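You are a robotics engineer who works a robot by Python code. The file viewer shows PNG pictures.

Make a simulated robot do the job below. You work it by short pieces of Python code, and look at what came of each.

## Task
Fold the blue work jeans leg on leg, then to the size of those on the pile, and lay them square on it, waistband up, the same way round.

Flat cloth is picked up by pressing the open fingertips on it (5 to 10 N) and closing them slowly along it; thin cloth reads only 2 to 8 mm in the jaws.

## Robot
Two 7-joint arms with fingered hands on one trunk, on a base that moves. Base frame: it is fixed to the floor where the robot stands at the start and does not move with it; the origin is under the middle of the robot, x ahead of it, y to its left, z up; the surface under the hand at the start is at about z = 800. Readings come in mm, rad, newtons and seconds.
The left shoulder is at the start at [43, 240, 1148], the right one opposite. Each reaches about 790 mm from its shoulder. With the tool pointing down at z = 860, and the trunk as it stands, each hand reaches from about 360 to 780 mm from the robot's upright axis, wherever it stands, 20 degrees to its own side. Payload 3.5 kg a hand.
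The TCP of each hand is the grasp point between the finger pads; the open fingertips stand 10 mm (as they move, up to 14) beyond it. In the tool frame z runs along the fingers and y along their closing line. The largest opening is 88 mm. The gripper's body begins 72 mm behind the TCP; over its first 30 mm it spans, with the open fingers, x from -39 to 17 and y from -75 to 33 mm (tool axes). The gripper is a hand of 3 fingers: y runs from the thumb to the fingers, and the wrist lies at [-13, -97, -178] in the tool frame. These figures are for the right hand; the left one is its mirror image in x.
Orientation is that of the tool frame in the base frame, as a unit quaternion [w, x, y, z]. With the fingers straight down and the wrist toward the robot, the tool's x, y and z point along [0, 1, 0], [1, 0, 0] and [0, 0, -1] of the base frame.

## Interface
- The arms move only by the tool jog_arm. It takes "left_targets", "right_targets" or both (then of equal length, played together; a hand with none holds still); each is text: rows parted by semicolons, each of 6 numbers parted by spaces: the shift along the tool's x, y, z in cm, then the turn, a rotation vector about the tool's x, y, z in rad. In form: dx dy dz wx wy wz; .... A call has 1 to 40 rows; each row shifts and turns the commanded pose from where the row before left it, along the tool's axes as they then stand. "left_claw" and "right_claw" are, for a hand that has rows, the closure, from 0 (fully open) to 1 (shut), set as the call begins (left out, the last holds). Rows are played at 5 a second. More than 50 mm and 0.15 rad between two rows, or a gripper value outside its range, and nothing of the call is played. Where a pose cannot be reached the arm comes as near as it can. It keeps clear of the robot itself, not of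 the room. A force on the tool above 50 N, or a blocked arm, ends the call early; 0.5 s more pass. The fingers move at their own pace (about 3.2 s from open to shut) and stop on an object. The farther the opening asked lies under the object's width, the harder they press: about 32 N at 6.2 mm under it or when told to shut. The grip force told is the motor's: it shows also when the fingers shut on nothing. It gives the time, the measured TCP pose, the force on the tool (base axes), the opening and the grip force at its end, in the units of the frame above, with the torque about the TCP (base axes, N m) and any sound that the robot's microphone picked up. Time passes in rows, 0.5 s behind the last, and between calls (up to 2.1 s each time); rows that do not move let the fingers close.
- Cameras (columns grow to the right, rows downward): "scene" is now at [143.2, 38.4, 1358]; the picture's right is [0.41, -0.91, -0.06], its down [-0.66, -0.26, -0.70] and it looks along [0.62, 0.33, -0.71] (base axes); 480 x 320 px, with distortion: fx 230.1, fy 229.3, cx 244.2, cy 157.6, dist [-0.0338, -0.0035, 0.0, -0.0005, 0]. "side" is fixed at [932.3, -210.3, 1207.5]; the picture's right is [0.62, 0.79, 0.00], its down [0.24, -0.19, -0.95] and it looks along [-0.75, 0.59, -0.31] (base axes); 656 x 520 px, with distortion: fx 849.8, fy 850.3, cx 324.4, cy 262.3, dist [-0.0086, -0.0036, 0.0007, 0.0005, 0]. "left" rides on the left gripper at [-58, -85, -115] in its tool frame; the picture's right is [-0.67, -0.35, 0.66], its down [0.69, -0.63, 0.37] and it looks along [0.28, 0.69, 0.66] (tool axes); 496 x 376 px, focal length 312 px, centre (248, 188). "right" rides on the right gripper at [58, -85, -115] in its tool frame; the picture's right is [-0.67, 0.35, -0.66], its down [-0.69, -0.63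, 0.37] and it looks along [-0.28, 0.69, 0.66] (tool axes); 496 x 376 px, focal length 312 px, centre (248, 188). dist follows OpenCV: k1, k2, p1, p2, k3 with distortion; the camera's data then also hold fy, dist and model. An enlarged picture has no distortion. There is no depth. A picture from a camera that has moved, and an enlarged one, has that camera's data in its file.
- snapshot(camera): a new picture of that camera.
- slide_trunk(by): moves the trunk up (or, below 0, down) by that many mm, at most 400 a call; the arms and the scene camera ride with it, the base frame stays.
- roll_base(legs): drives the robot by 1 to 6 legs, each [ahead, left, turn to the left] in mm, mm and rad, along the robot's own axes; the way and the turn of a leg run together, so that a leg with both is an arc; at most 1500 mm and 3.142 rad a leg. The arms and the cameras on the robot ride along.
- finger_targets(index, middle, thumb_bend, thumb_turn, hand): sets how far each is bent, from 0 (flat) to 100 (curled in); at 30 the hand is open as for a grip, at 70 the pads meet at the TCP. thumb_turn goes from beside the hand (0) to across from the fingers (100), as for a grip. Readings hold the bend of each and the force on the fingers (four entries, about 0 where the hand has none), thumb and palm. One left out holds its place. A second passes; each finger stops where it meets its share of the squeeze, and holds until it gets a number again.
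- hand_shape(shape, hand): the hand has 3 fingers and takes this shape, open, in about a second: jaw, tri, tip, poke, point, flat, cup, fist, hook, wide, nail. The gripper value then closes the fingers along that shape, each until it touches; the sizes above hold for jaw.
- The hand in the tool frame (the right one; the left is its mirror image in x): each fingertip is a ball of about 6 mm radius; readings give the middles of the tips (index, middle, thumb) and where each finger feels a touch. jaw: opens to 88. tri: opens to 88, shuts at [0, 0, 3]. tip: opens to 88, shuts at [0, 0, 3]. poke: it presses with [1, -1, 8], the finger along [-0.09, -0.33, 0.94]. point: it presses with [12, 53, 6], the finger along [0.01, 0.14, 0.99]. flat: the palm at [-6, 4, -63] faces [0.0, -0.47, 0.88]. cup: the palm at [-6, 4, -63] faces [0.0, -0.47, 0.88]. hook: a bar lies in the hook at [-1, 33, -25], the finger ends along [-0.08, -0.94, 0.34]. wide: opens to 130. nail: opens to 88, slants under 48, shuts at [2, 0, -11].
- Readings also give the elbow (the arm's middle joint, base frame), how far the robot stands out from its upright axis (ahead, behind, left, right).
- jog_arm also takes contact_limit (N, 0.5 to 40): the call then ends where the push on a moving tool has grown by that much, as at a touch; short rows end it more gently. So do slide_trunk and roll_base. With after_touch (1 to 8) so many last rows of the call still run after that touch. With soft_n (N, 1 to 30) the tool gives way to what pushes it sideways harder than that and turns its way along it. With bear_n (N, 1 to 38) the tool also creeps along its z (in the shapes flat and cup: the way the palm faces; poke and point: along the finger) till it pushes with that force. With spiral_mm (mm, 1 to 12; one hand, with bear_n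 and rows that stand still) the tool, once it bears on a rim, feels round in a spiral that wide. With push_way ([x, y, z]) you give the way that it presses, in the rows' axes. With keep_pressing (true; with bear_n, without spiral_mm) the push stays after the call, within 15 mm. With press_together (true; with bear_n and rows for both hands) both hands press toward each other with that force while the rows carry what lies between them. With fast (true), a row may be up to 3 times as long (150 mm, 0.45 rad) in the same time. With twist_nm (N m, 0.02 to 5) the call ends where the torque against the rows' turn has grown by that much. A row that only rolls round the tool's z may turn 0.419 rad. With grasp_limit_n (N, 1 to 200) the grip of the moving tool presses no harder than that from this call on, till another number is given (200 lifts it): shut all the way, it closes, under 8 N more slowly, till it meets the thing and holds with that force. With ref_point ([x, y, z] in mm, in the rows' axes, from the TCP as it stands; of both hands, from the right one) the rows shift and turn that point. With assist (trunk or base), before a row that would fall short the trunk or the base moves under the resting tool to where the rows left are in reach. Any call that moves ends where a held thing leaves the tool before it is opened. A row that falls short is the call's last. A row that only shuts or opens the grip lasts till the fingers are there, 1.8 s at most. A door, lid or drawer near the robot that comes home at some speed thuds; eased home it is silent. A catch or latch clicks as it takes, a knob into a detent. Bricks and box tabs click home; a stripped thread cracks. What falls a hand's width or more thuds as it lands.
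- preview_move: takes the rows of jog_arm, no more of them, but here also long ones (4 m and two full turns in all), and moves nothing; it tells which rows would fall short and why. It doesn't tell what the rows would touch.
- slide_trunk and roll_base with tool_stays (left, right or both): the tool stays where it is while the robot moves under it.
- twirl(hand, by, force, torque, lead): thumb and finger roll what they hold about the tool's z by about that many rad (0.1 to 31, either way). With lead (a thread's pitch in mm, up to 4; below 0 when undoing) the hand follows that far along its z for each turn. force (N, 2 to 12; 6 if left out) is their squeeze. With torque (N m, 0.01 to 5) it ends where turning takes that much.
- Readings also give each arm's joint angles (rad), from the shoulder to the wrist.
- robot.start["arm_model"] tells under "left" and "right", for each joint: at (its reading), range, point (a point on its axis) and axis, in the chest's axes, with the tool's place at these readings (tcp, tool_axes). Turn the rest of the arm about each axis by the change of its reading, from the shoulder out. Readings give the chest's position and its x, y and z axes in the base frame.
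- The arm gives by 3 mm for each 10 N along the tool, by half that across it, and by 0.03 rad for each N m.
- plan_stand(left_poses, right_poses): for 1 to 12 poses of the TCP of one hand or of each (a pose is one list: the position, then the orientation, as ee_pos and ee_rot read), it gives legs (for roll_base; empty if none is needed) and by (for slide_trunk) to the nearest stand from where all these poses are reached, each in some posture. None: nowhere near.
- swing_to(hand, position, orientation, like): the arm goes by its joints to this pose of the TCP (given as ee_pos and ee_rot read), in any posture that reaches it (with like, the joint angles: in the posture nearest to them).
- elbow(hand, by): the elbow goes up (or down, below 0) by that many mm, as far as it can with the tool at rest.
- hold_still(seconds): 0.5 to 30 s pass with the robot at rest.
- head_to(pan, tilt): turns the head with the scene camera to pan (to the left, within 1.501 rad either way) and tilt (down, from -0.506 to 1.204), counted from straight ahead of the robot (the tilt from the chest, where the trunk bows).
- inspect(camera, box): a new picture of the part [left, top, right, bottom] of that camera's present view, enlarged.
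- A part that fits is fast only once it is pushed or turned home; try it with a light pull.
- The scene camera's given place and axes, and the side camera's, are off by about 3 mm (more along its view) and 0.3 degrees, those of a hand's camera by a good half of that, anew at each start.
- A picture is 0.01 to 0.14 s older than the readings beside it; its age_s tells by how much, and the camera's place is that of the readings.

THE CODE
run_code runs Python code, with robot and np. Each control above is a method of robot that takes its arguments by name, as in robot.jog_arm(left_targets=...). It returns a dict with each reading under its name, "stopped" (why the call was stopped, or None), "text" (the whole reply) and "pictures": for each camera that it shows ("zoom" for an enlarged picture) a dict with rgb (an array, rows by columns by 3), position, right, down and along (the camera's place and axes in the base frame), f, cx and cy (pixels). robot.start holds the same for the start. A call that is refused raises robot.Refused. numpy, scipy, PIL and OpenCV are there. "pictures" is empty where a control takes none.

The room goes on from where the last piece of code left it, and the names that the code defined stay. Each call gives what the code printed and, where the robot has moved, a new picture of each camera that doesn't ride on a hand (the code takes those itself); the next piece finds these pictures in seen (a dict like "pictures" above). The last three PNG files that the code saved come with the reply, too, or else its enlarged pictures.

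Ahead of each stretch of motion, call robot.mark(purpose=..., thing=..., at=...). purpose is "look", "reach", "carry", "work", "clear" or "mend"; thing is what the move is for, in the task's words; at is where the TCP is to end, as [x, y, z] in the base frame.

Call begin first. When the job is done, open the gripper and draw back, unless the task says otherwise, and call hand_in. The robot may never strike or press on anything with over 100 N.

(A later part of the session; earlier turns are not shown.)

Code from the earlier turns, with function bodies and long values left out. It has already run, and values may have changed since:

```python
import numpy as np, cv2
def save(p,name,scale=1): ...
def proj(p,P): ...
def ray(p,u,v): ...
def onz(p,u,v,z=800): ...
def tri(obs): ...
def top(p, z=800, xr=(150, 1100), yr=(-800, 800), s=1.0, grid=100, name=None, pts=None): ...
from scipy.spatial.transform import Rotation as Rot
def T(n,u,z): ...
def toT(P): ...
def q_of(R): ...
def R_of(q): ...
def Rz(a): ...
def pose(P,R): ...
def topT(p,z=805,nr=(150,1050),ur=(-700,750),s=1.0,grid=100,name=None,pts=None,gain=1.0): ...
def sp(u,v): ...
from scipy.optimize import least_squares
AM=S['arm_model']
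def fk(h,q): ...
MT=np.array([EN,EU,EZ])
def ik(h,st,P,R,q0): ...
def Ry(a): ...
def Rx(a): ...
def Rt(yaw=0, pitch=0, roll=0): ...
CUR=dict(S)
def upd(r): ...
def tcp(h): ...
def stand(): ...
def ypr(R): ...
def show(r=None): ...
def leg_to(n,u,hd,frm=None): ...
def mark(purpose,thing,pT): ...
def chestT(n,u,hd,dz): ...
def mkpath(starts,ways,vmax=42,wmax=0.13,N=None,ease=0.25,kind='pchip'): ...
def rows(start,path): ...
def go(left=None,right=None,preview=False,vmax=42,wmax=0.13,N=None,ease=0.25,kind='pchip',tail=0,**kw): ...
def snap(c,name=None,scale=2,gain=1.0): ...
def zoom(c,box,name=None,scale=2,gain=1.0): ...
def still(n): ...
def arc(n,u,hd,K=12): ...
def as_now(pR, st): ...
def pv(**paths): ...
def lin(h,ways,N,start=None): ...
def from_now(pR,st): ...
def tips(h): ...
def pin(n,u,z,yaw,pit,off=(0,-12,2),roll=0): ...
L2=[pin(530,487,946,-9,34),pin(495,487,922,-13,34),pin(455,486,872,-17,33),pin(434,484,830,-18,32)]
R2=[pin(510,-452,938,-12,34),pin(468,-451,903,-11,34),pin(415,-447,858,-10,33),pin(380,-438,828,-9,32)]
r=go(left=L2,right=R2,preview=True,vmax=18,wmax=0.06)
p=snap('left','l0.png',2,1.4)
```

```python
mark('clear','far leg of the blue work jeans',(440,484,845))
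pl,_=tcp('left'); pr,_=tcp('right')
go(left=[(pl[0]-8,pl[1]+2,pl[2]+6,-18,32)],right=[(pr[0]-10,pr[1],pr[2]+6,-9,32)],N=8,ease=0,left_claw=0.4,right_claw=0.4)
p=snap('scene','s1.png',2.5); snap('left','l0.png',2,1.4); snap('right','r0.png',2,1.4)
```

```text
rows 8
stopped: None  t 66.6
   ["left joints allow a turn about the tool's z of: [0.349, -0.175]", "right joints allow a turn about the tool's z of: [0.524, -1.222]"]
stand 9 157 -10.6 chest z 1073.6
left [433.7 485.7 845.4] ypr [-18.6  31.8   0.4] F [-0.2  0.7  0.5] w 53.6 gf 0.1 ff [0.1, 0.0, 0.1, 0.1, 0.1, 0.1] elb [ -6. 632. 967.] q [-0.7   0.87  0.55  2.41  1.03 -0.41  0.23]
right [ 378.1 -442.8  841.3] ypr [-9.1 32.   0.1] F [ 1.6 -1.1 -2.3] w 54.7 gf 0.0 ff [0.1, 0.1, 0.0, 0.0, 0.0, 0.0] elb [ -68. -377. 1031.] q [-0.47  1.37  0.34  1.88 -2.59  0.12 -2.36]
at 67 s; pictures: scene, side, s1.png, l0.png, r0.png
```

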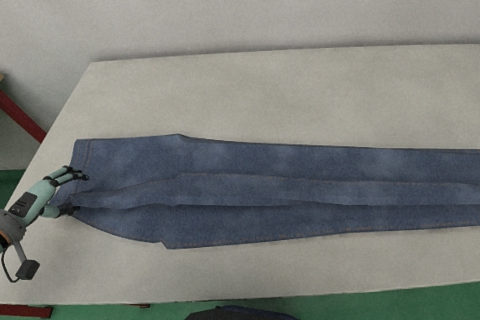

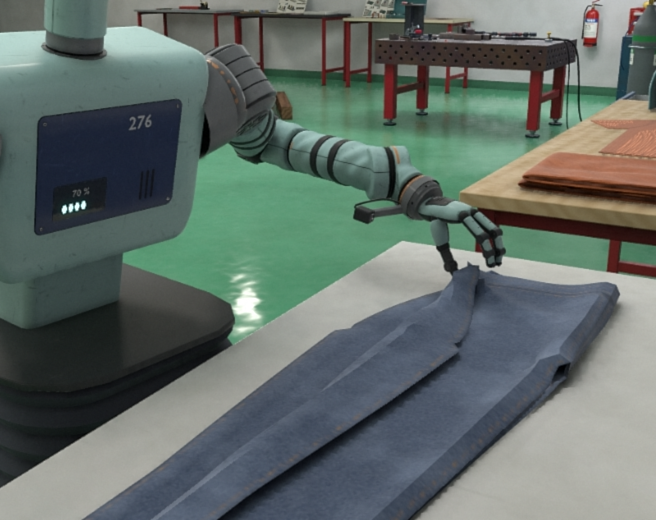

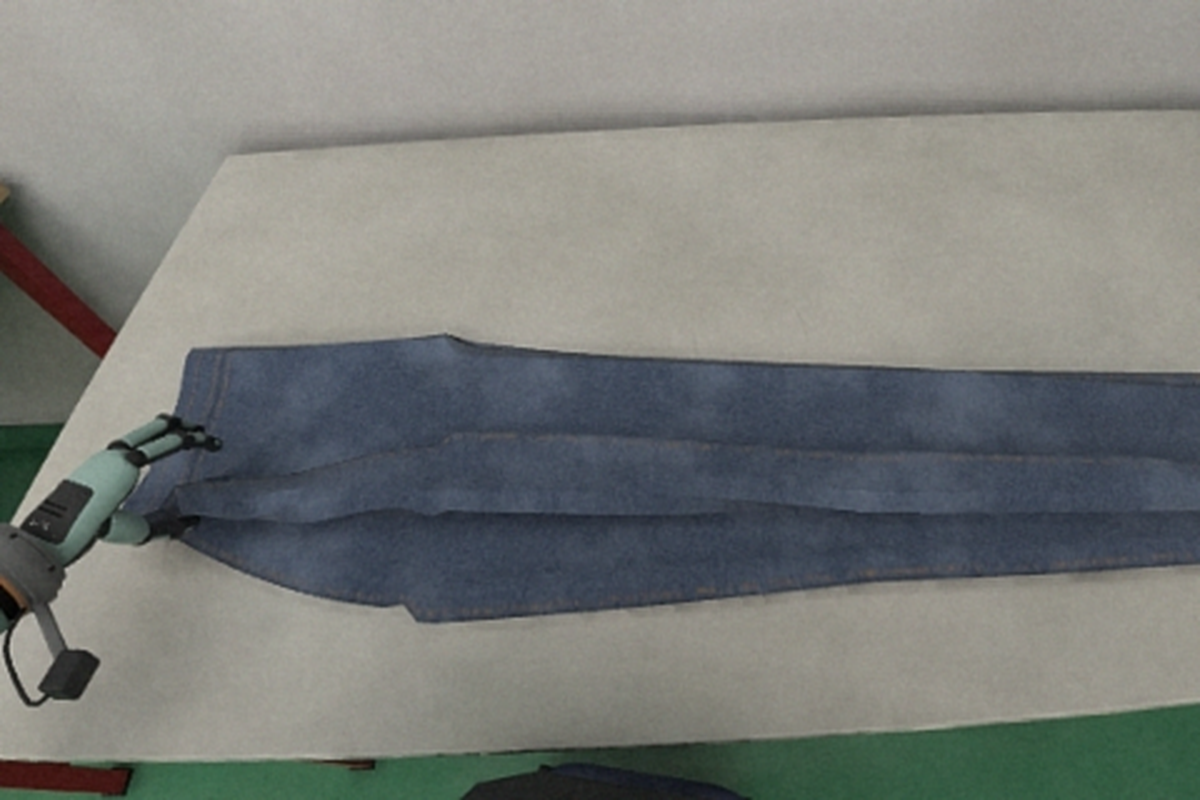

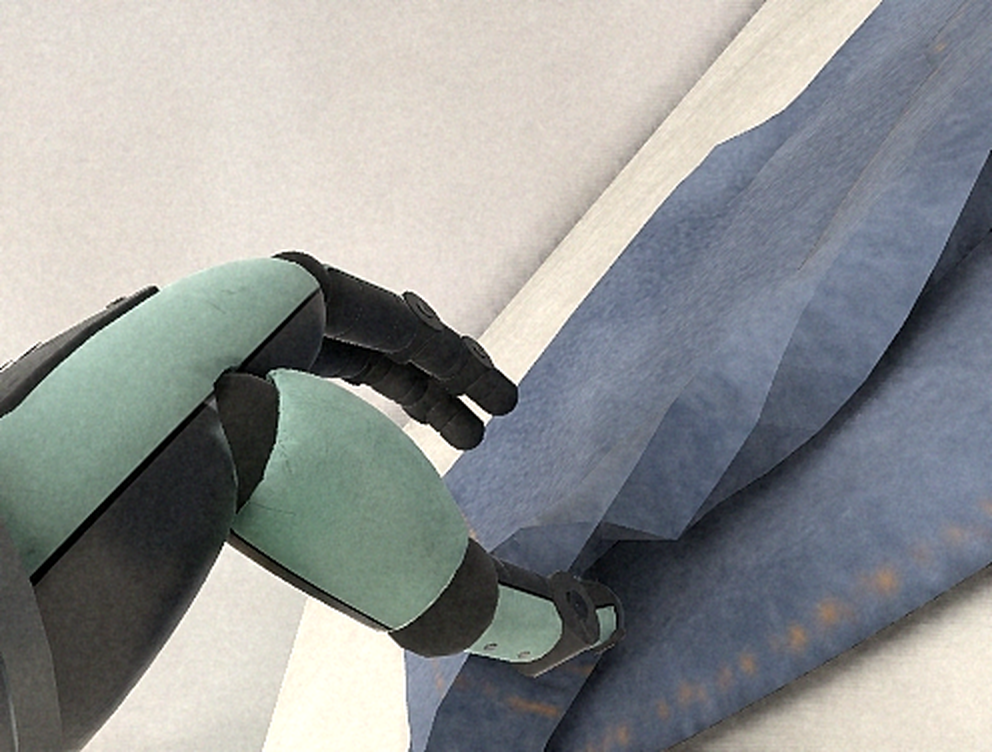

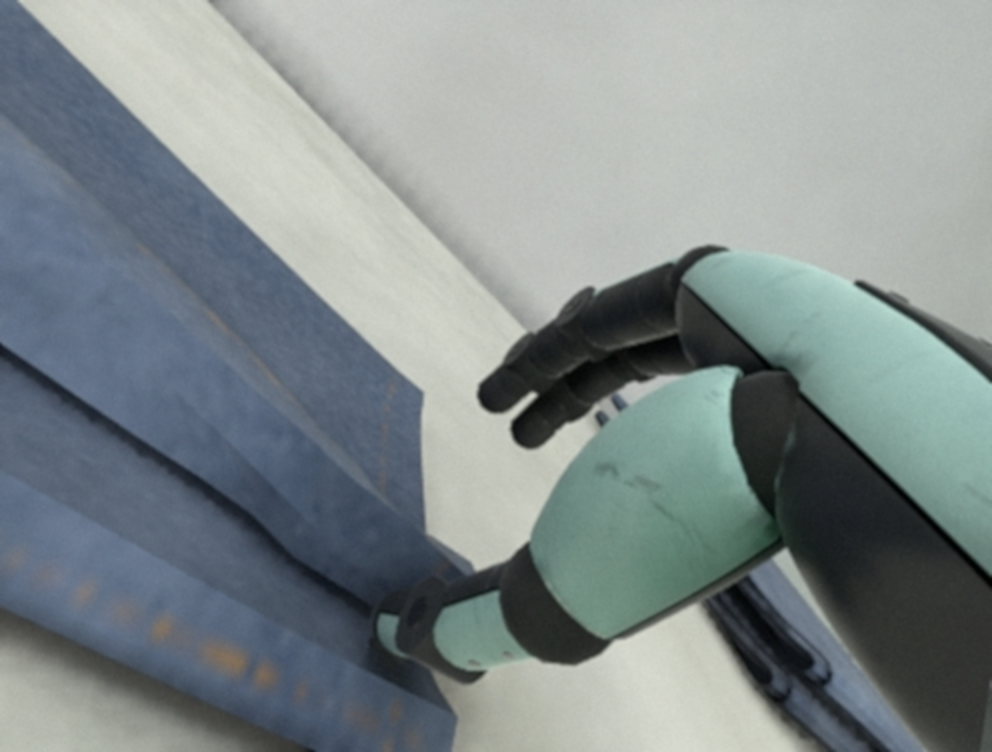

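```python
SC=(-115,50,0.0)
def fing(n,u,z,yaw,pit,off=(0,49,3)): return pin(n,u,z,yaw,pit,off)
# poses wanted after the drive (above the stroke starts)
Lup=fing(505,270,900,-8,-15); Rup=fing(470,-200,900,8,-15)
def w2p(w): return (np.array(w[:3],float),Rt(*w[3:]))
def p2w(pR): return tuple(pR[0])+tuple(ypr(pR[1]))
Ln=p2w(as_now(w2p(Lup),SC)); Rn=p2w(as_now(w2p(Rup),SC)); print(np.round(Ln),np.round(Rn))
Lw=[(420,492,875,-18,22),(440,490,910,-18,10),Ln]; Rw=[(360,-442,870,-9,22),(375,-420,910,-9,10),Rn]
o=mkpath({'left':tcp('left'),'right':tcp('right')},{'left':Lw,'right':Rw},N=14)
Ls=[fing(500,270,816,-8,-25),fing(420,270,817,-8,-25),fing(368,270,826,-8,-25),fing(325,270,845,-8,-25),fing(320,270,900,-8,-15)]
Rs=[fing(462,-200,816,8,-25),fing(400,-200,817,8,-25),fing(368,-200,826,8,-25),fing(332,-200,843,8,-25),fing(325,-200,900,8,-15)]
a=lin('left',Ls,14,start=w2p(Lup)); b=lin('right',Rs,14,start=w2p(Rup))
pv(left=o['left']+[as_now(x,SC) for x in a],right=o['right']+[as_now(x,SC) for x in b])
```

```text
[615. 274. 916. -19. -15.   0.] [ 492. -194.  916.   -3.  -15.    0.]
right hand would fall short: row 16, 17 (row 16: joint 1, 2 at its end (1 is at the shoulder); short by 5.0 mm and 0.017 rad; another posture of the arm reaches the last pose; with assist the robot looks for a place from which the rows are in reach)
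at 67 s; pictures: scene, side
```

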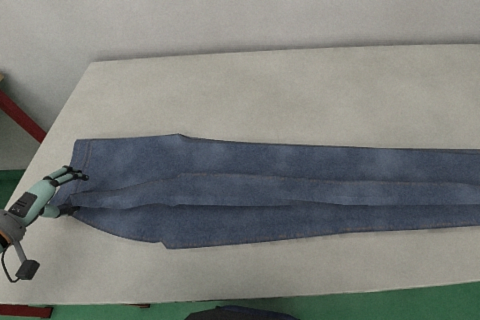

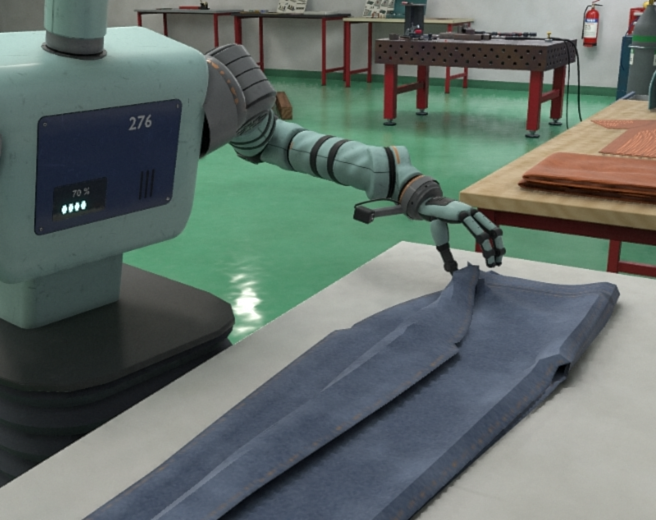

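```python
def trial(SC,Lw,Rw,pit,ywl,ywr,uL=270,uR=-200):
    o=mkpath({'left':tcp('left'),'right':tcp('right')},{'left':Lw,'right':Rw},N=8)
    l0=from_now(o['left'][-1],SC); r0=from_now(o['right'][-1],SC)
    Ls=[fing(505,uL,870,ywl,pit),fing(500,uL,816,ywl,pit),fing(420,uL,817,ywl,pit),fing(368,uL,826,ywl,pit),fing(325,uL,845,ywl,pit),fing(320,uL,900,ywl,pit)]
    Rs=[fing(467,uR,870,ywr,pit),fing(462,uR,816,ywr,pit),fing(400,uR,817,ywr,pit),fing(368,uR,826,ywr,pit),fing(332,uR,843,ywr,pit),fing(325,uR,900,ywr,pit)]
    a=lin('left',Ls,24,start=l0); b=lin('right',Rs,24,start=r0)
    print(SC,pit,ywl,ywr,np.round(l0[0]),np.round(r0[0])); pv(left=o['left']+[as_now(x,SC) for x in a],right=o['right']+[as_now(x,SC) for x in b])
Lw=[(424,492,880,-18,22),(500,470,925,-18,8)]; Rw=[(365,-442,875,-9,22),(480,-380,925,-9,8)]
for SC,pit,a,b in(((-160,50,0),-22,-8,8),((-200,50,0),-22,0,0),((-160,50,0),-15,0,0)):
    trial(SC,Lw,Rw,pit,a,b)
```

```text
(-160, 50, 0) -22 -8 8 [265. 448. 925.] [ 401. -391.  925.]
right hand would fall short: row 15, 16, 17, 18, 20, 21 (row 15: joint 1, 2, 7 at its end (1 is at the shoulder); short by 5.0 mm and 0.017 rad; another posture of the arm reaches the last pose; with assist the robot looks for a place from which the rows are in reach)
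(-200, 50, 0) -22 0 0 [225. 448. 925.] [ 361. -391.  925.]
right hand would fall short: row 14, 15, 16, 17, 18, 19, 20, 21 (row 14: joint 1, 2 at its end (1 is at the shoulder); short by 15.0 mm and 0.035 rad; another posture of the arm reaches the last pose; with assist the robot looks for a place from which the rows are in reach)
(-160, 50, 0) -15 0 0 [265. 448. 925.] [ 401. -391.  925.]
right hand would fall short: row 17, 18, 20, 21 (row 17: joint 1, 2 at its end (1 is at the shoulder); short by 10.0 mm and 0.017 rad; another posture of the arm reaches the last pose; with assist the robot looks for a place from which the rows are in reach)
at 67 s; pictures: scene, side
```

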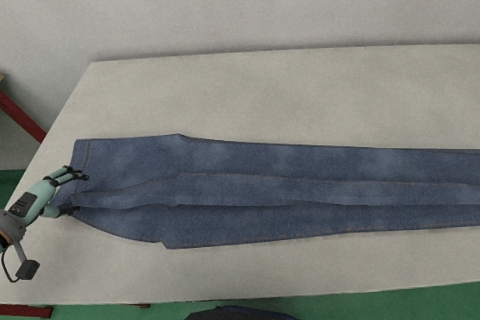

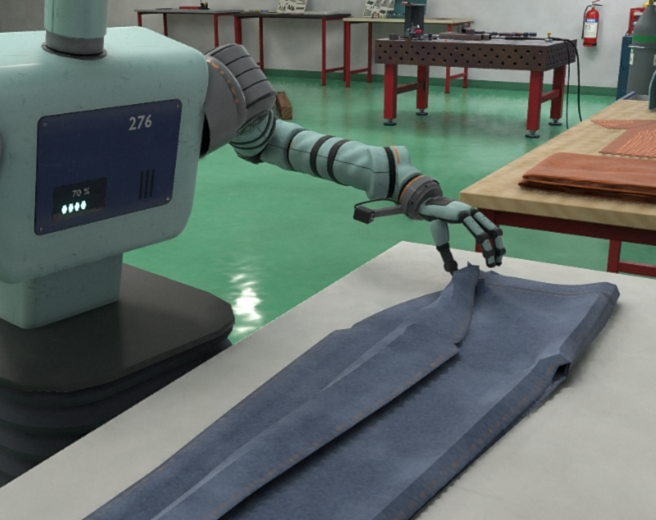

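```python
def family(h,st,P,R,n=36):
    # all (elbow swivel, wrist branch) solutions, by IK with an elbow-direction target
    c,A=chestT(*st); p=A.T@(np.array(P,float)-c); Rr=A.T@R; rg=np.array(AM[h]['range']); out=[]
    rs=np.random.RandomState(0)
    for k in range(n):
        q0=rs.uniform(rg[:,0]+.1,rg[:,1]-.1)
        def f(q):
            a,b,_=fk(h,q); m=(q-rg.mean(1))/(rg[:,1]-rg[:,0])*2
            return np.r_[a-p,200*Rot.from_matrix(b@Rr.T).as_rotvec(),2.0*m**3]
        s=least_squares(f,q0,bounds=(rg[:,0],rg[:,1]),max_nfev=60)
        if np.linalg.norm(s.fun[:6])<1.5 and not any(np.abs(s.x-o[0]).max()<0.5 for o in out):
            out.append((s.x,np.min(np.minimum(s.x-rg[:,0],rg[:,1]-s.x)),c+A@fk(h,s.x)[2][3]))
    return sorted(out,key=lambda o:-o[1])
st=(-130,50,0,-70)
for h,w in(('right',fing(420,-200,817,0,-22)),('left',fing(420,300,817,0,-22)),('right',(450,-190,810,0,0,0)),('right',(450,-190,810,90,0,0)),('left',(450,290,810,-90,0,0))):
    print(h,np.round(w))
    for q,m,el in family(h,st,*w2p(w),n=14)[:4]: print('   ',np.round(q,2),round(m,2),np.round(el))
```

```text
right [ 376. -200.  838.    0.  -22.    0.]
    [ 1.14  1.22 -0.86  1.92  1.77 -1.75  1.46] 0.6 [ 155. -421. 1031.]
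    [ 1.78  1.34 -1.72  1.93 -2.03  1.22 -2.45] 0.55 [ 168. -406. 1144.]
    [ 2.25 -0.31  2.36  1.91 -1.   -1.32 -0.82] 0.09 [ 202.   13. 1133.]
    [ 1.16 -0.37  0.89  1.92  1.31  2.62  1.33] 0.03 [170. -48. 892.]
left [376. 300. 838.   0. -22.   0.]
    [ 1.15  1.22 -0.87  1.92  1.77 -1.74  1.47] 0.6 [ 157.  523. 1033.]
    [ 1.79  1.33 -1.72  1.93 -2.03  1.22 -2.44] 0.56 [ 169.  508. 1145.]
    [ 2.26 -0.32  2.38  1.91 -1.   -1.32 -0.81] 0.09 [ 200.   88. 1134.]
    [ 1.15 -0.37  0.87  1.92  1.31  2.63  1.34] 0.03 [168. 151. 890.]
right [ 450 -190  810    0    0    0]
    [ 0.82  0.89 -0.47  1.86  1.14 -1.68  1.27] 0.65 [ 140. -383.  918.]
    [ 1.48  1.26 -1.47  1.89  1.15 -1.1   1.58] 0.62 [ 176. -408. 1084.]
    [ 0.78 -0.07  0.38  1.86  2.33  2.06  2.24] 0.33 [ 129. -148.  817.]
    [ 1.67  1.26 -1.72  1.89 -2.54  0.99 -2.02] 0.32 [ 184. -397. 1115.]
right [ 450 -190  810   90    0    0]
    [ 1.33  1.09 -1.15  1.26 -1.41  1.39  1.45] 1.22 [ 196. -383. 1036.]
    [ 1.02  0.82 -0.42  1.24  2.18 -1.88 -0.59] 0.68 [ 187. -354.  945.]
    [ 1.86 -0.01  2.12  1.25  1.12  2.27 -0.13] 0.39 [ 263.  -94. 1062.]
    [ 1.85 -0.02  2.1   1.25 -0.34 -2.3  -1.6 ] 0.38 [ 262.  -94. 1059.]
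left [450 290 810 -90   0   0]
    [ 1.34  1.09 -1.17  1.26 -1.39  1.37  1.45] 1.23 [ 198.  485. 1039.]
    [ 1.02  0.82 -0.42  1.24  2.18 -1.87 -0.59] 0.68 [187. 456. 945.]
    [ 1.86 -0.02  2.13  1.26  1.13  2.27 -0.12] 0.38 [ 262.  195. 1062.]
    [ 1.85 -0.03  2.1   1.26 -0.33 -2.29 -1.6 ] 0.37 [ 262.  194. 1059.]
at 67 s; pictures: none, as the robot has not moved
```

```python
SC=(-130,50,0.0)
Ln=p2w(as_now(w2p(fing(505,280,905,-6,-15)),SC)); print(np.round(Ln))
Lw=[(424,492,880,-18,22),(480,440,920,-18,5),Ln]; Rw=[(365,-442,875,-9,26),(400,-410,925,-9,24),(470,-330,960,-9,22)]
r=go(left=Lw,right=Rw,preview=True)
if 'every row' in r['text']:
    mark('clear','far leg of the blue work jeans',Ln[:3])
    go(left=Lw,right=Rw,left_claw=0.0,right_claw=0.0)
    snap('scene','s0.png',2.5)
    mark('mend','turned-back edge of the blue work jeans',fing(505,280,905,-6,-15)[:3])
    show(robot.roll_base(legs=[leg_to(*SC)]))
    p=snap('scene','s1.png',2.5); topT(p,z=812,name='t0.png',gain=1.4,nr=(200,750),ur=(-550,700),s=1.2,grid=50)
```

```text
[631. 280. 921. -17. -15.  -0.]
rows 11
every row is in reach
left fingertips at the last pose, as now bent (base frame): [[505.0, 501.0, 909.0], [503.0, 515.0, 909.0], [442.0, 499.0, 926.0]]
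right fingertips at the last pose, as now bent (base frame): [[591.0, -110.0, 969.0], [594.0, -124.0, 969.0], [533.0, -129.0, 945.0]]
rows 11
stopped: None  t 70.0
   ["left joints allow a turn about the tool's z of: [1.571, -1.745]", "right joints allow a turn about the tool's z of: [5.585, -0.175]"]
stand 9 157 -10.6 chest z 1072.4
left [632.1 279.6 920.6] ypr [-16.4 -15.1   0. ] F [-0.5 -0.8  1.3] w 81.4 gf 0.1 ff [0.0, 0.0, 0.0, 0.0, 0.0, 0.0] elb [ 410.  518. 1036.] q [ 1.3   1.05 -0.69  1.64  1.81 -1.93  1.28]
right [ 470.9 -331.3  960.1] ypr [-9.1 21.7  0. ] F [ 0.5  0.3 -1.2] w 80.9 gf 0.1 ff [0.0, 0.0, 0.0, 0.0, 0.0, 0.0] elb [  41. -381. 1163.] q [-0.76  1.92  0.87  2.02 -2.44  0.61 -2.15]
stopped: None  t 72.5
stand -129 45 -0.1 chest z 1072.4
left [461.1 281.2 919.7] ypr [ -6.1 -15.   -0.1] F [-0.2 -0.6 -0.5] w 81.4 gf 0.1 ff [0.0, 0.0, 0.1, 0.0, 0.0, 0.1] elb [ 200.  476. 1035.] q [ 1.3   1.04 -0.69  1.64  1.81 -1.92  1.28]
right [ 412.1 -348.3  959.9] ypr [ 1.2 21.7  0.1] F [ 0.8 -0.4 -0.6] w 80.9 gf 0.0 ff [0.1, 0.0, 0.0, 0.0, 0.0, 0.1] elb [  -2. -475. 1163.] q [-0.76  1.92  0.87  2.02 -2.44  0.61 -2.15]
at 73 s; pictures: scene, side, s0.png, s1.png, t0.png
```

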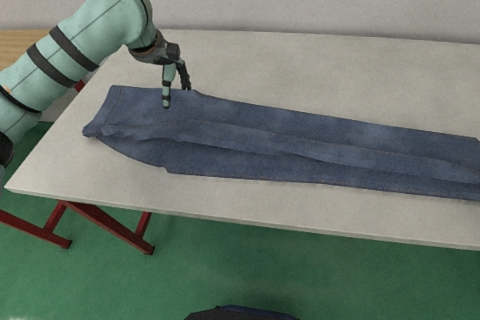

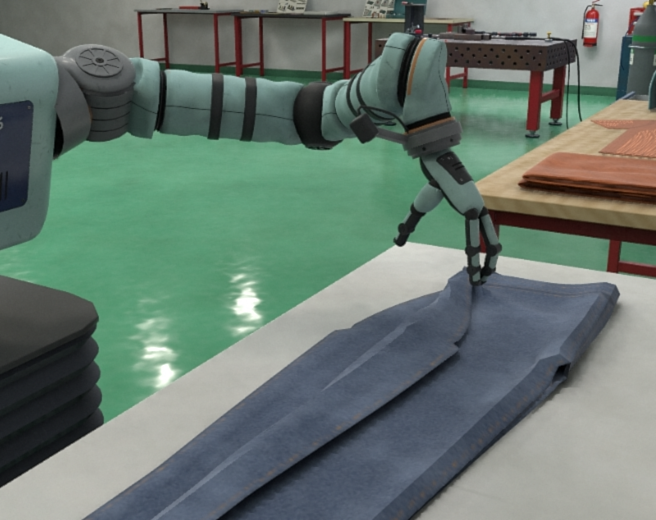

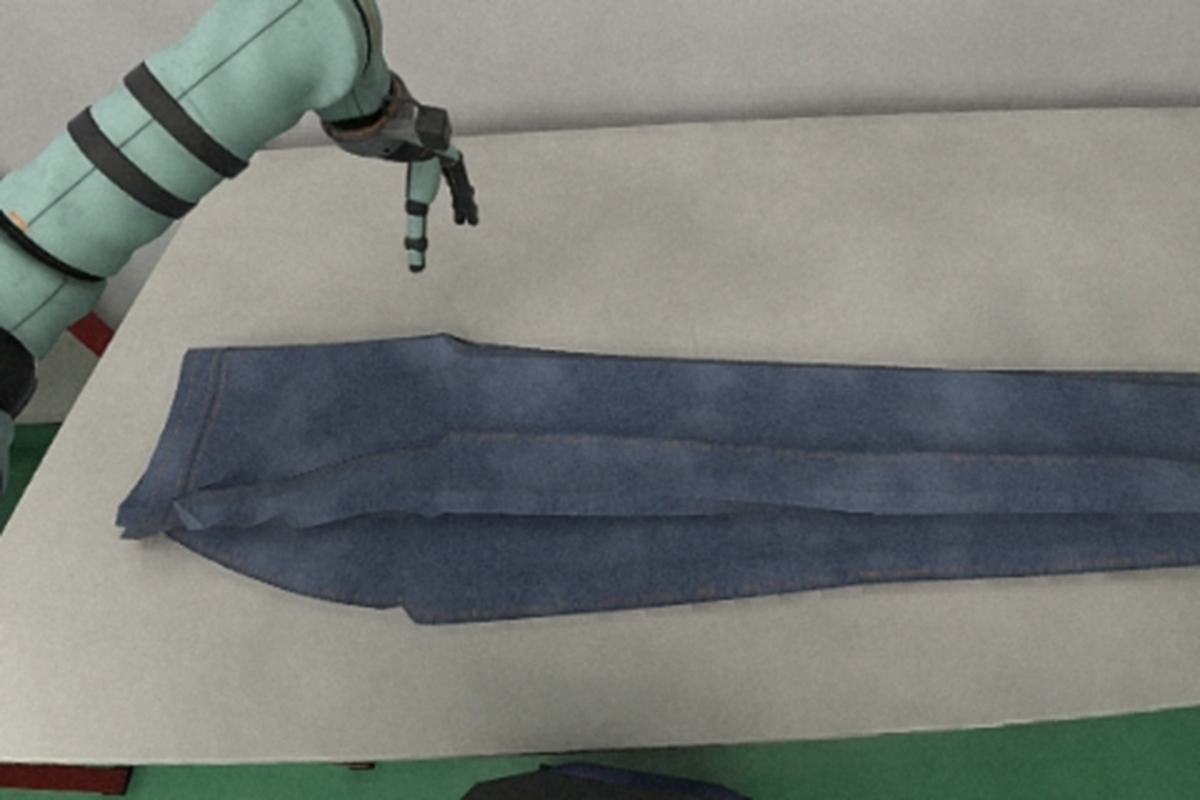

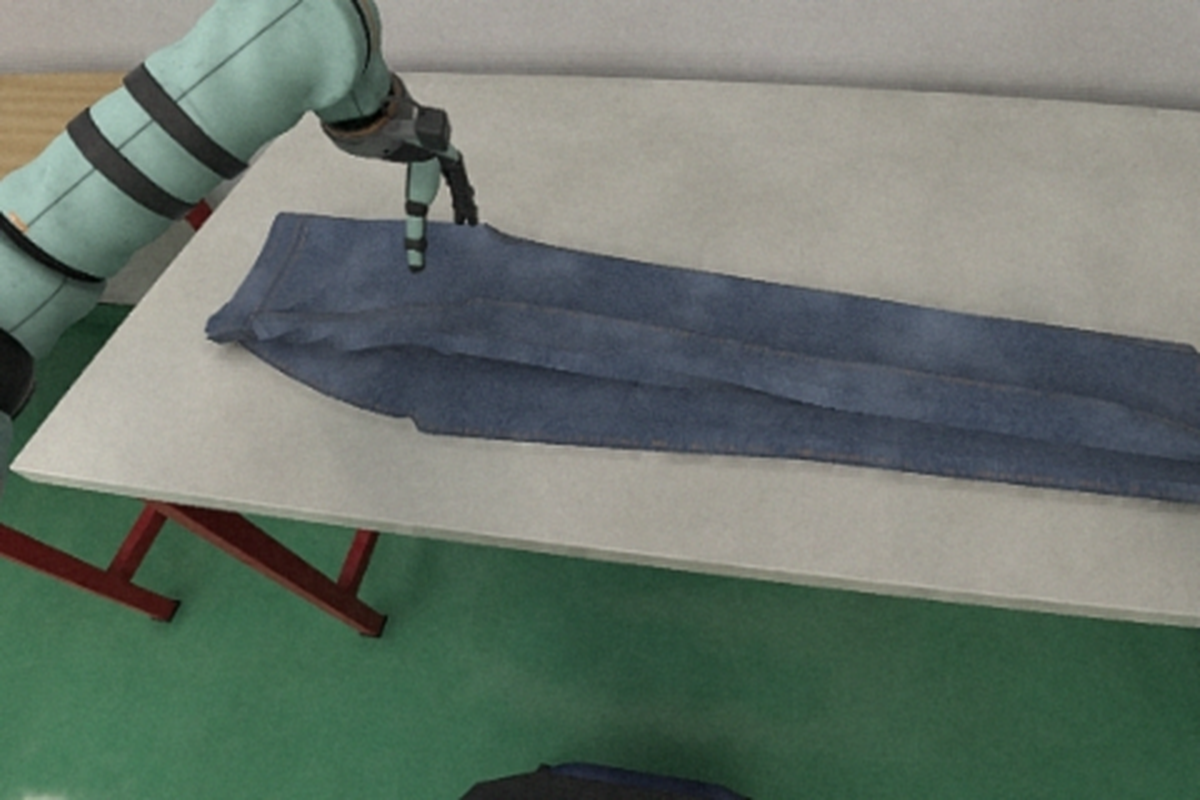

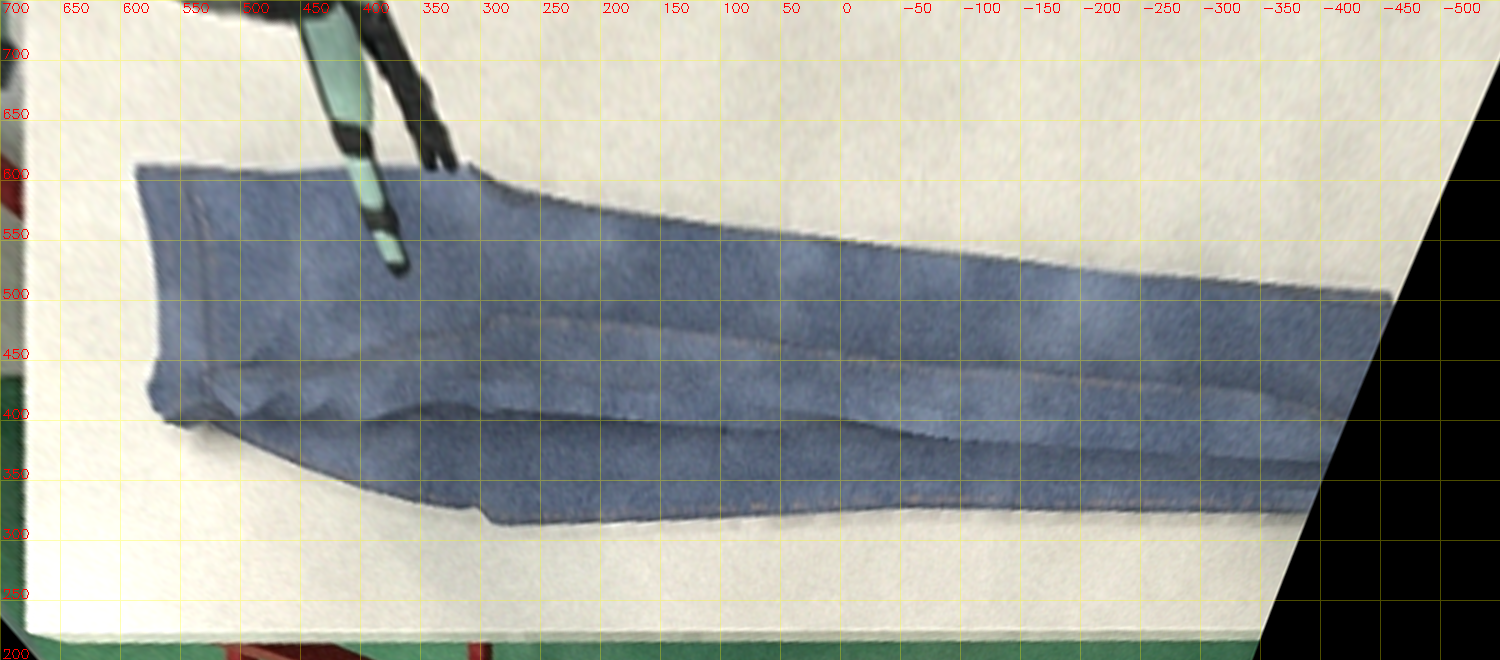

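```python
def swing(h,w,like=None):
    p,R=w2p(w); kw=dict(hand=h,position=[float(x) for x in MT.T@p],orientation=q_of(MT.T@R))
    if like is not None: kw['like']=[float(x) for x in like]
    r=robot.swing_to(**kw); show(r); return r
w=fing(470,-180,925,4,-15)
mark('mend','turned-back edge of the blue work jeans',w[:3])
swing('right',w,like=[1.2,1.15,-0.8,1.8,1.8,-1.85,1.35])
show(robot.head_to(pan=-0.05,tilt=0.62))
p=snap('scene')
c=proj(p,T(470,290,822)); print(c)
Za=zoom('scene',[c[0]-45,c[1]-30,c[0]+45,c[1]+30],'z1.png',2,1.5)
Zb=zoom('side',[380,270,600,420],'z2.png',1.5,1.3); print(Zb['rgb'].shape)
```

```text
stopped: None  t 77.5
stand -129 45 -0.1 chest z 1073.0
left [460.9 281.7 920. ] ypr [ -6.1 -14.9  -0.2] F [-0.1 -0.5  0.6] w 81.4 gf 0.0 ff [0.0, 0.1, 0.0, 0.0, 0.1, 0.0] elb [ 199.  476. 1036.] q [ 1.29  1.05 -0.69  1.64  1.81 -1.92  1.28]
right [ 423.3 -183.5  940.6] ypr [  4.1 -14.8  -0.2] F [ 1.9  0.6 -1.1] w 80.9 gf 0.0 ff [0.0, 0.1, 0.0, 0.0, 0.1, 0.1] elb [ 184. -405. 1070.] q [ 1.38  1.17 -0.81  1.82  1.9  -1.9   1.44]
stopped: None  t 78.8
stand -129 45 -0.1 chest z 1073.0
left [460.9 281.7 919.9] ypr [ -6.1 -14.9  -0.2] F [ 0.  -0.4  0.5] w 81.4 gf 0.1 ff [0.0, 0.1, 0.0, 0.0, 0.0, 0.0] elb [ 199.  476. 1036.] q [ 1.29  1.05 -0.69  1.64  1.81 -1.92  1.28]
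right [ 423.5 -183.4  940.5] ypr [  4.1 -14.8  -0.2] F [ 1.8  0.5 -1.1] w 80.9 gf 0.1 ff [0.1, 0.0, 0.1, 0.1, 0.1, 0.0] elb [ 184. -405. 1070.] q [ 1.38  1.17 -0.81  1.82  1.9  -1.89  1.43]
[137.51676357 156.75872802]
(521, 656, 3)
at 80 s; pictures: scene, side, z1.png, z2.png
```

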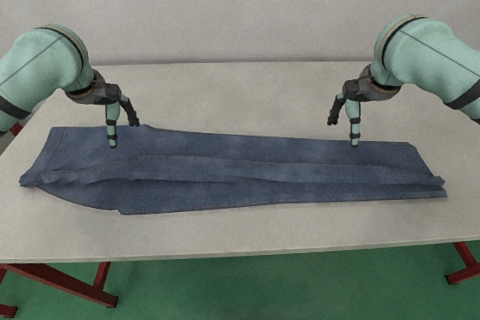

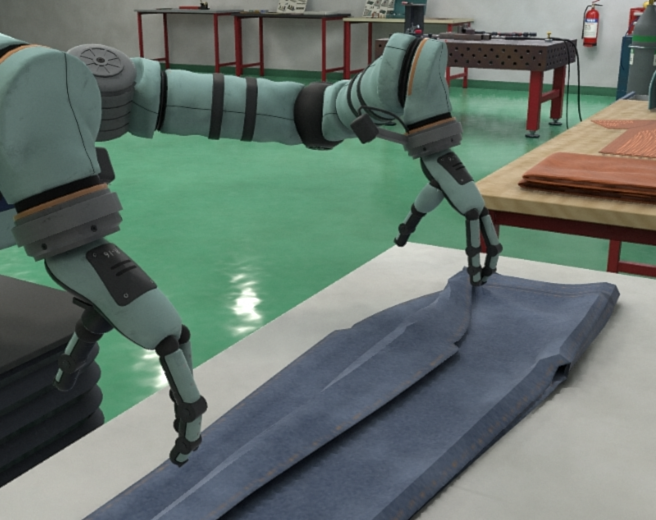

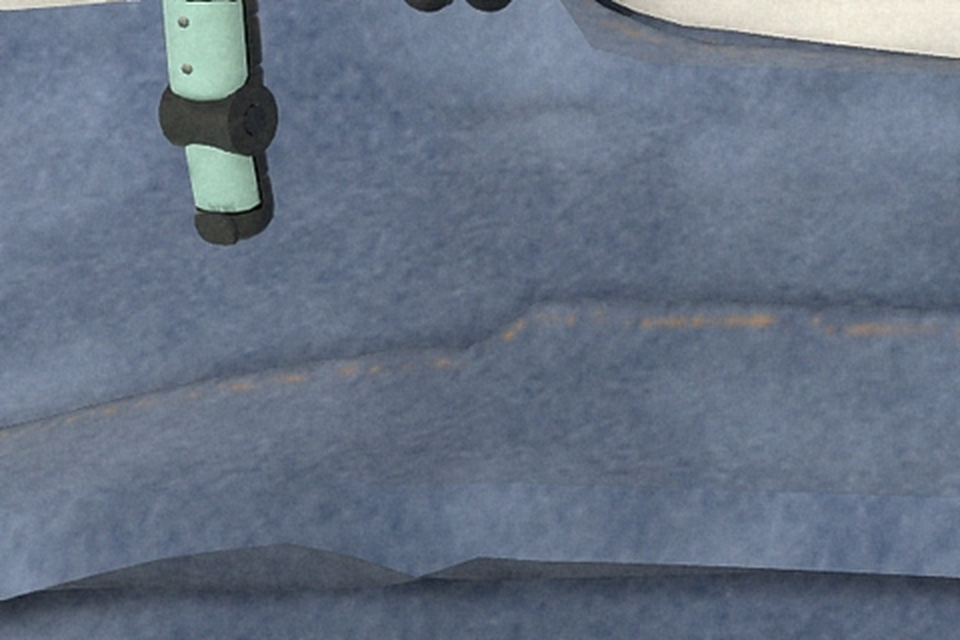

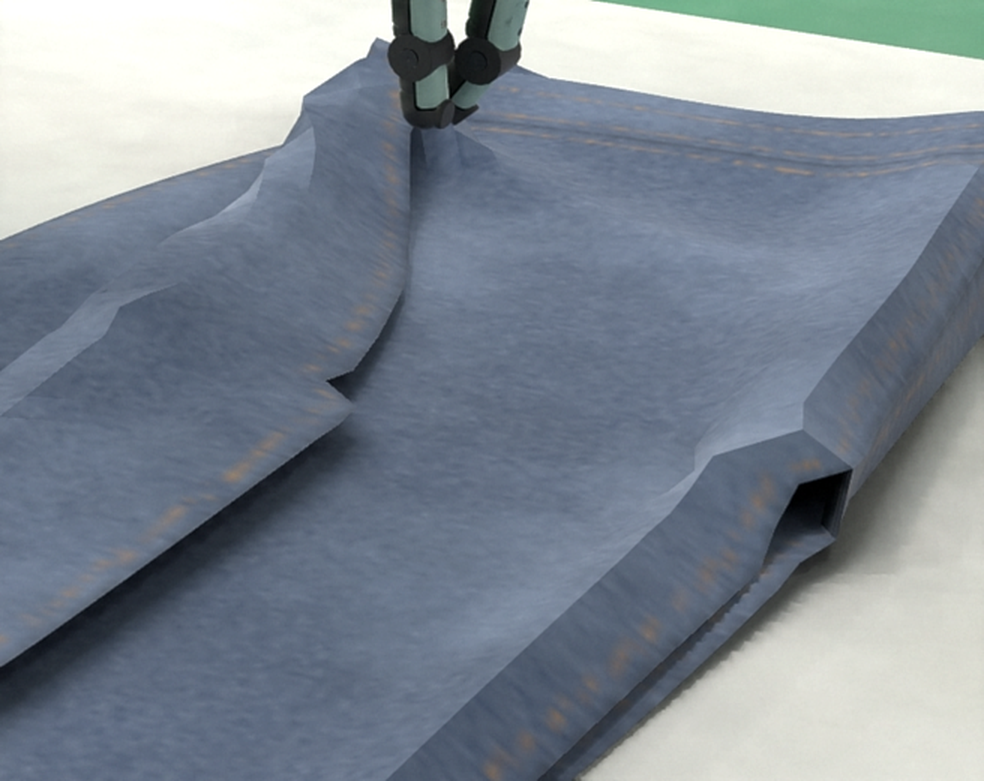

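```python
X,e=tri([(Za,538/2,304/2),(Zb,353/1.5,408/1.5)]); print(np.round(toT(X),1),e)
X,e=tri([(Za,472/2,347/2),(Zb,327/1.5,380/1.5)]); print(np.round(toT(X),1),e)
topT(p,z=820,name='t0.png',gain=1.4,nr=(200,750),ur=(-550,700),s=1.2,grid=50)
print(CUR['left_fingertips'],CUR['right_fingertips'])
```

```text
[482.6 283.7 817.8] [array([-1.6, -2.2]), array([-2.2,  2.5])]
[470.1 297.3 817.2] [array([-2.4, -3.1]), array([-3.1,  3.5])]
[[-5.7, 48.6, 1.4], [8.7, 50.0, 4.0], [-0.5, -49.8, 0.9]] [[4.5, 47.5, 3.4], [-9.1, 49.8, 4.4], [-0.3, -49.3, 0.5]]
at 80 s; pictures: t0.png
```

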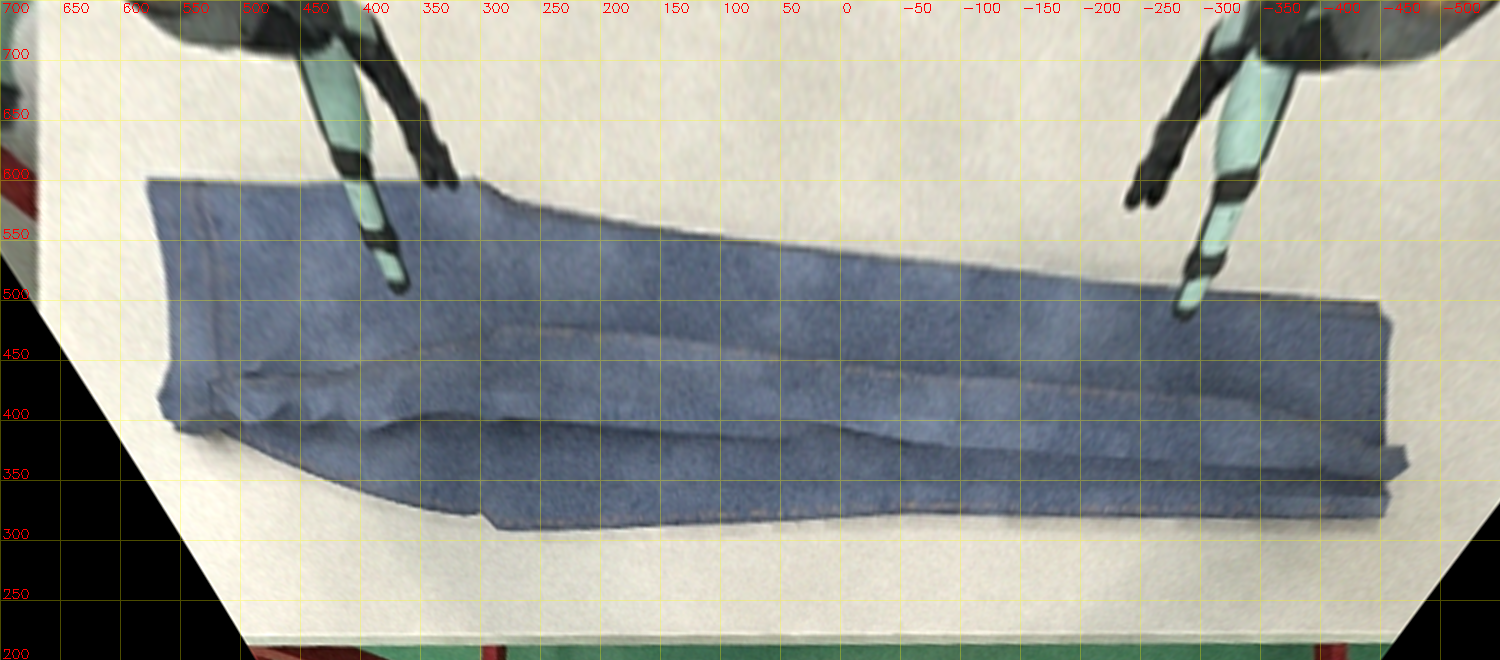

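```python
uL,uR=255,-165
Ls=[fing(510,uL,840,-6,-22),fing(503,uL,815,-6,-24),fing(470,uL,813.5,-6,-24),fing(420,uL,817,-6,-24),fing(385,uL,824,-6,-24)]
Rs=[fing(465,uR,840,4,-22),fing(458,uR,815,4,-24),fing(428,uR,813.5,4,-24),fing(398,uR,817,4,-24),fing(372,uR,824,4,-24)]
r=go(left=Ls,right=Rs,preview=True,vmax=15)
if 'every row' in r['text']:
    mark('mend','turned-back edge of the blue work jeans',Ls[-1][:3])
    go(left=Ls,right=Rs,vmax=15,ease=0.15)
    snap('scene','s1.png',2.5,1.3); snap('side','sd.png',1.6,1.2)
```

```text
rows 21
every row is in reach
left fingertips at the last pose, as now bent (base frame): [[258.0, 379.0, 825.0], [254.0, 392.0, 823.0], [170.0, 358.0, 867.0]]
right fingertips at the last pose, as now bent (base frame): [[404.0, -3.0, 825.0], [411.0, -15.0, 823.0], [327.0, -48.0, 867.0]]
rows 19
stopped: None  t 86.7
   ["left joints allow a turn about the tool's z of: [1.745, -1.745]", "right joints allow a turn about the tool's z of: [1.745, -1.745]"]
stand -129 45 -0.1 chest z 1072.2
left [341.1 259.8 846.8] ypr [ -5.9 -24.    0.2] F [-1.8 -0.7 -0.9] w 81.4 gf 0.1 ff [0.0, 0.0, 0.0, 0.1, 0.1, 0.0] elb [ 162.  509. 1018.] q [ 1.12  1.17 -0.79  2.05  1.86 -1.91  1.57]
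right [ 328.1 -167.6  847.1] ypr [  4.2 -24.1   0.4] F [ 1.7 -0.6 -0.8] w 80.9 gf 0.0 ff [0.0, 0.1, 0.0, 0.0, 0.0, 0.0] elb [ 157. -426. 1039.] q [ 1.19  1.23 -0.9   2.1   1.85 -1.82  1.62]
at 88 s; pictures: scene, side, s1.png, sd.png
```

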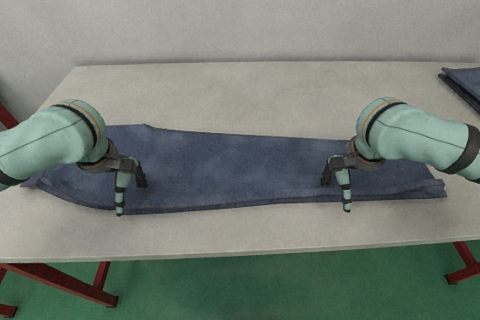

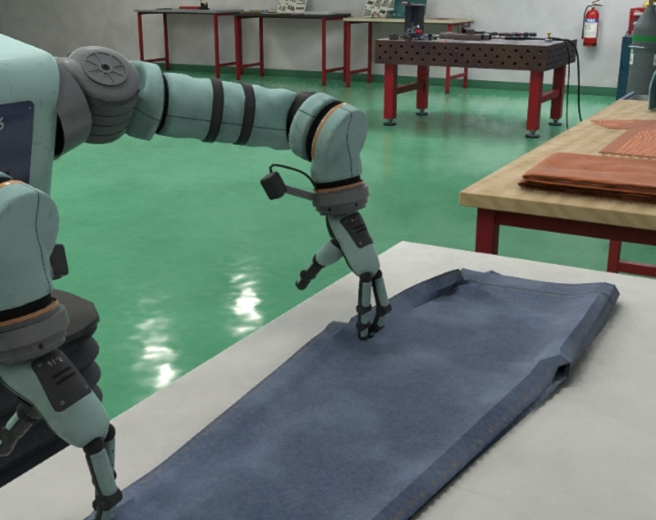

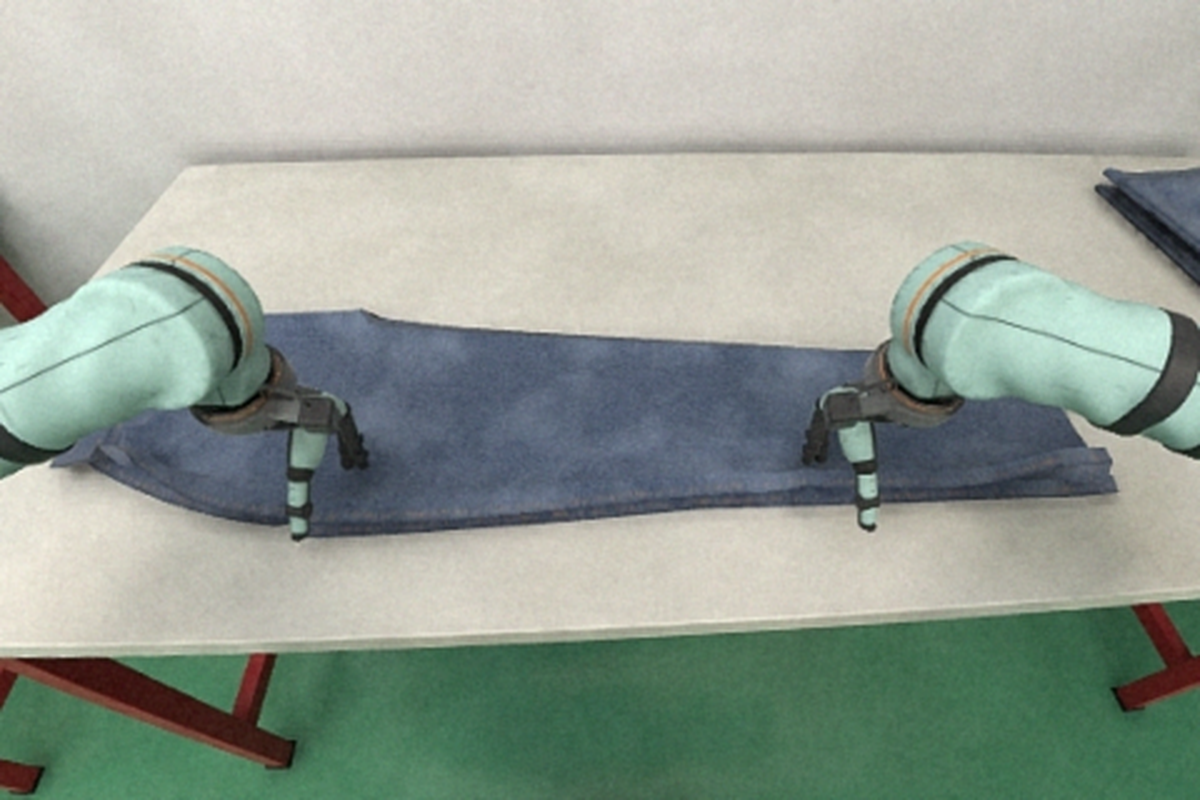

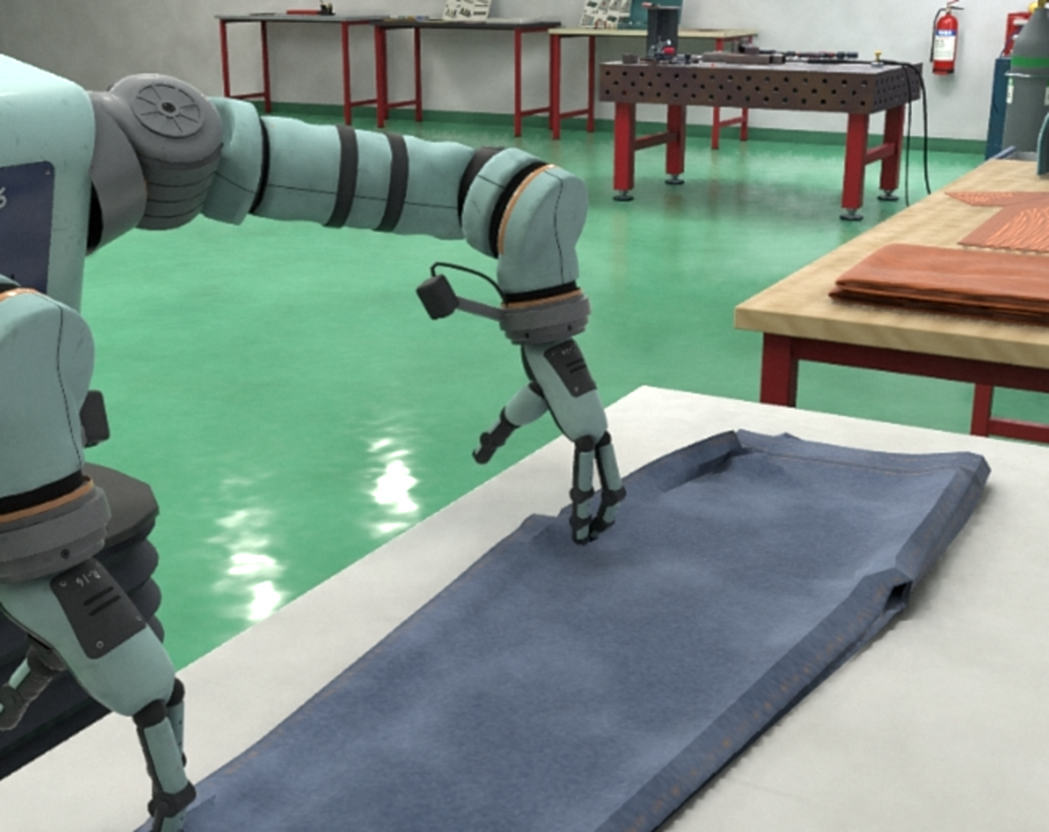

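```python
Za=zoom('scene',[290,150,460,230],'z1.png',2.5,1.5)
Zb=zoom('scene',[10,150,150,230],'z2.png',2.5,1.5)
snap('right','r0.png',2,1.5)
```

```text
at 92 s; pictures: z1.png, z2.png, r0.png
```

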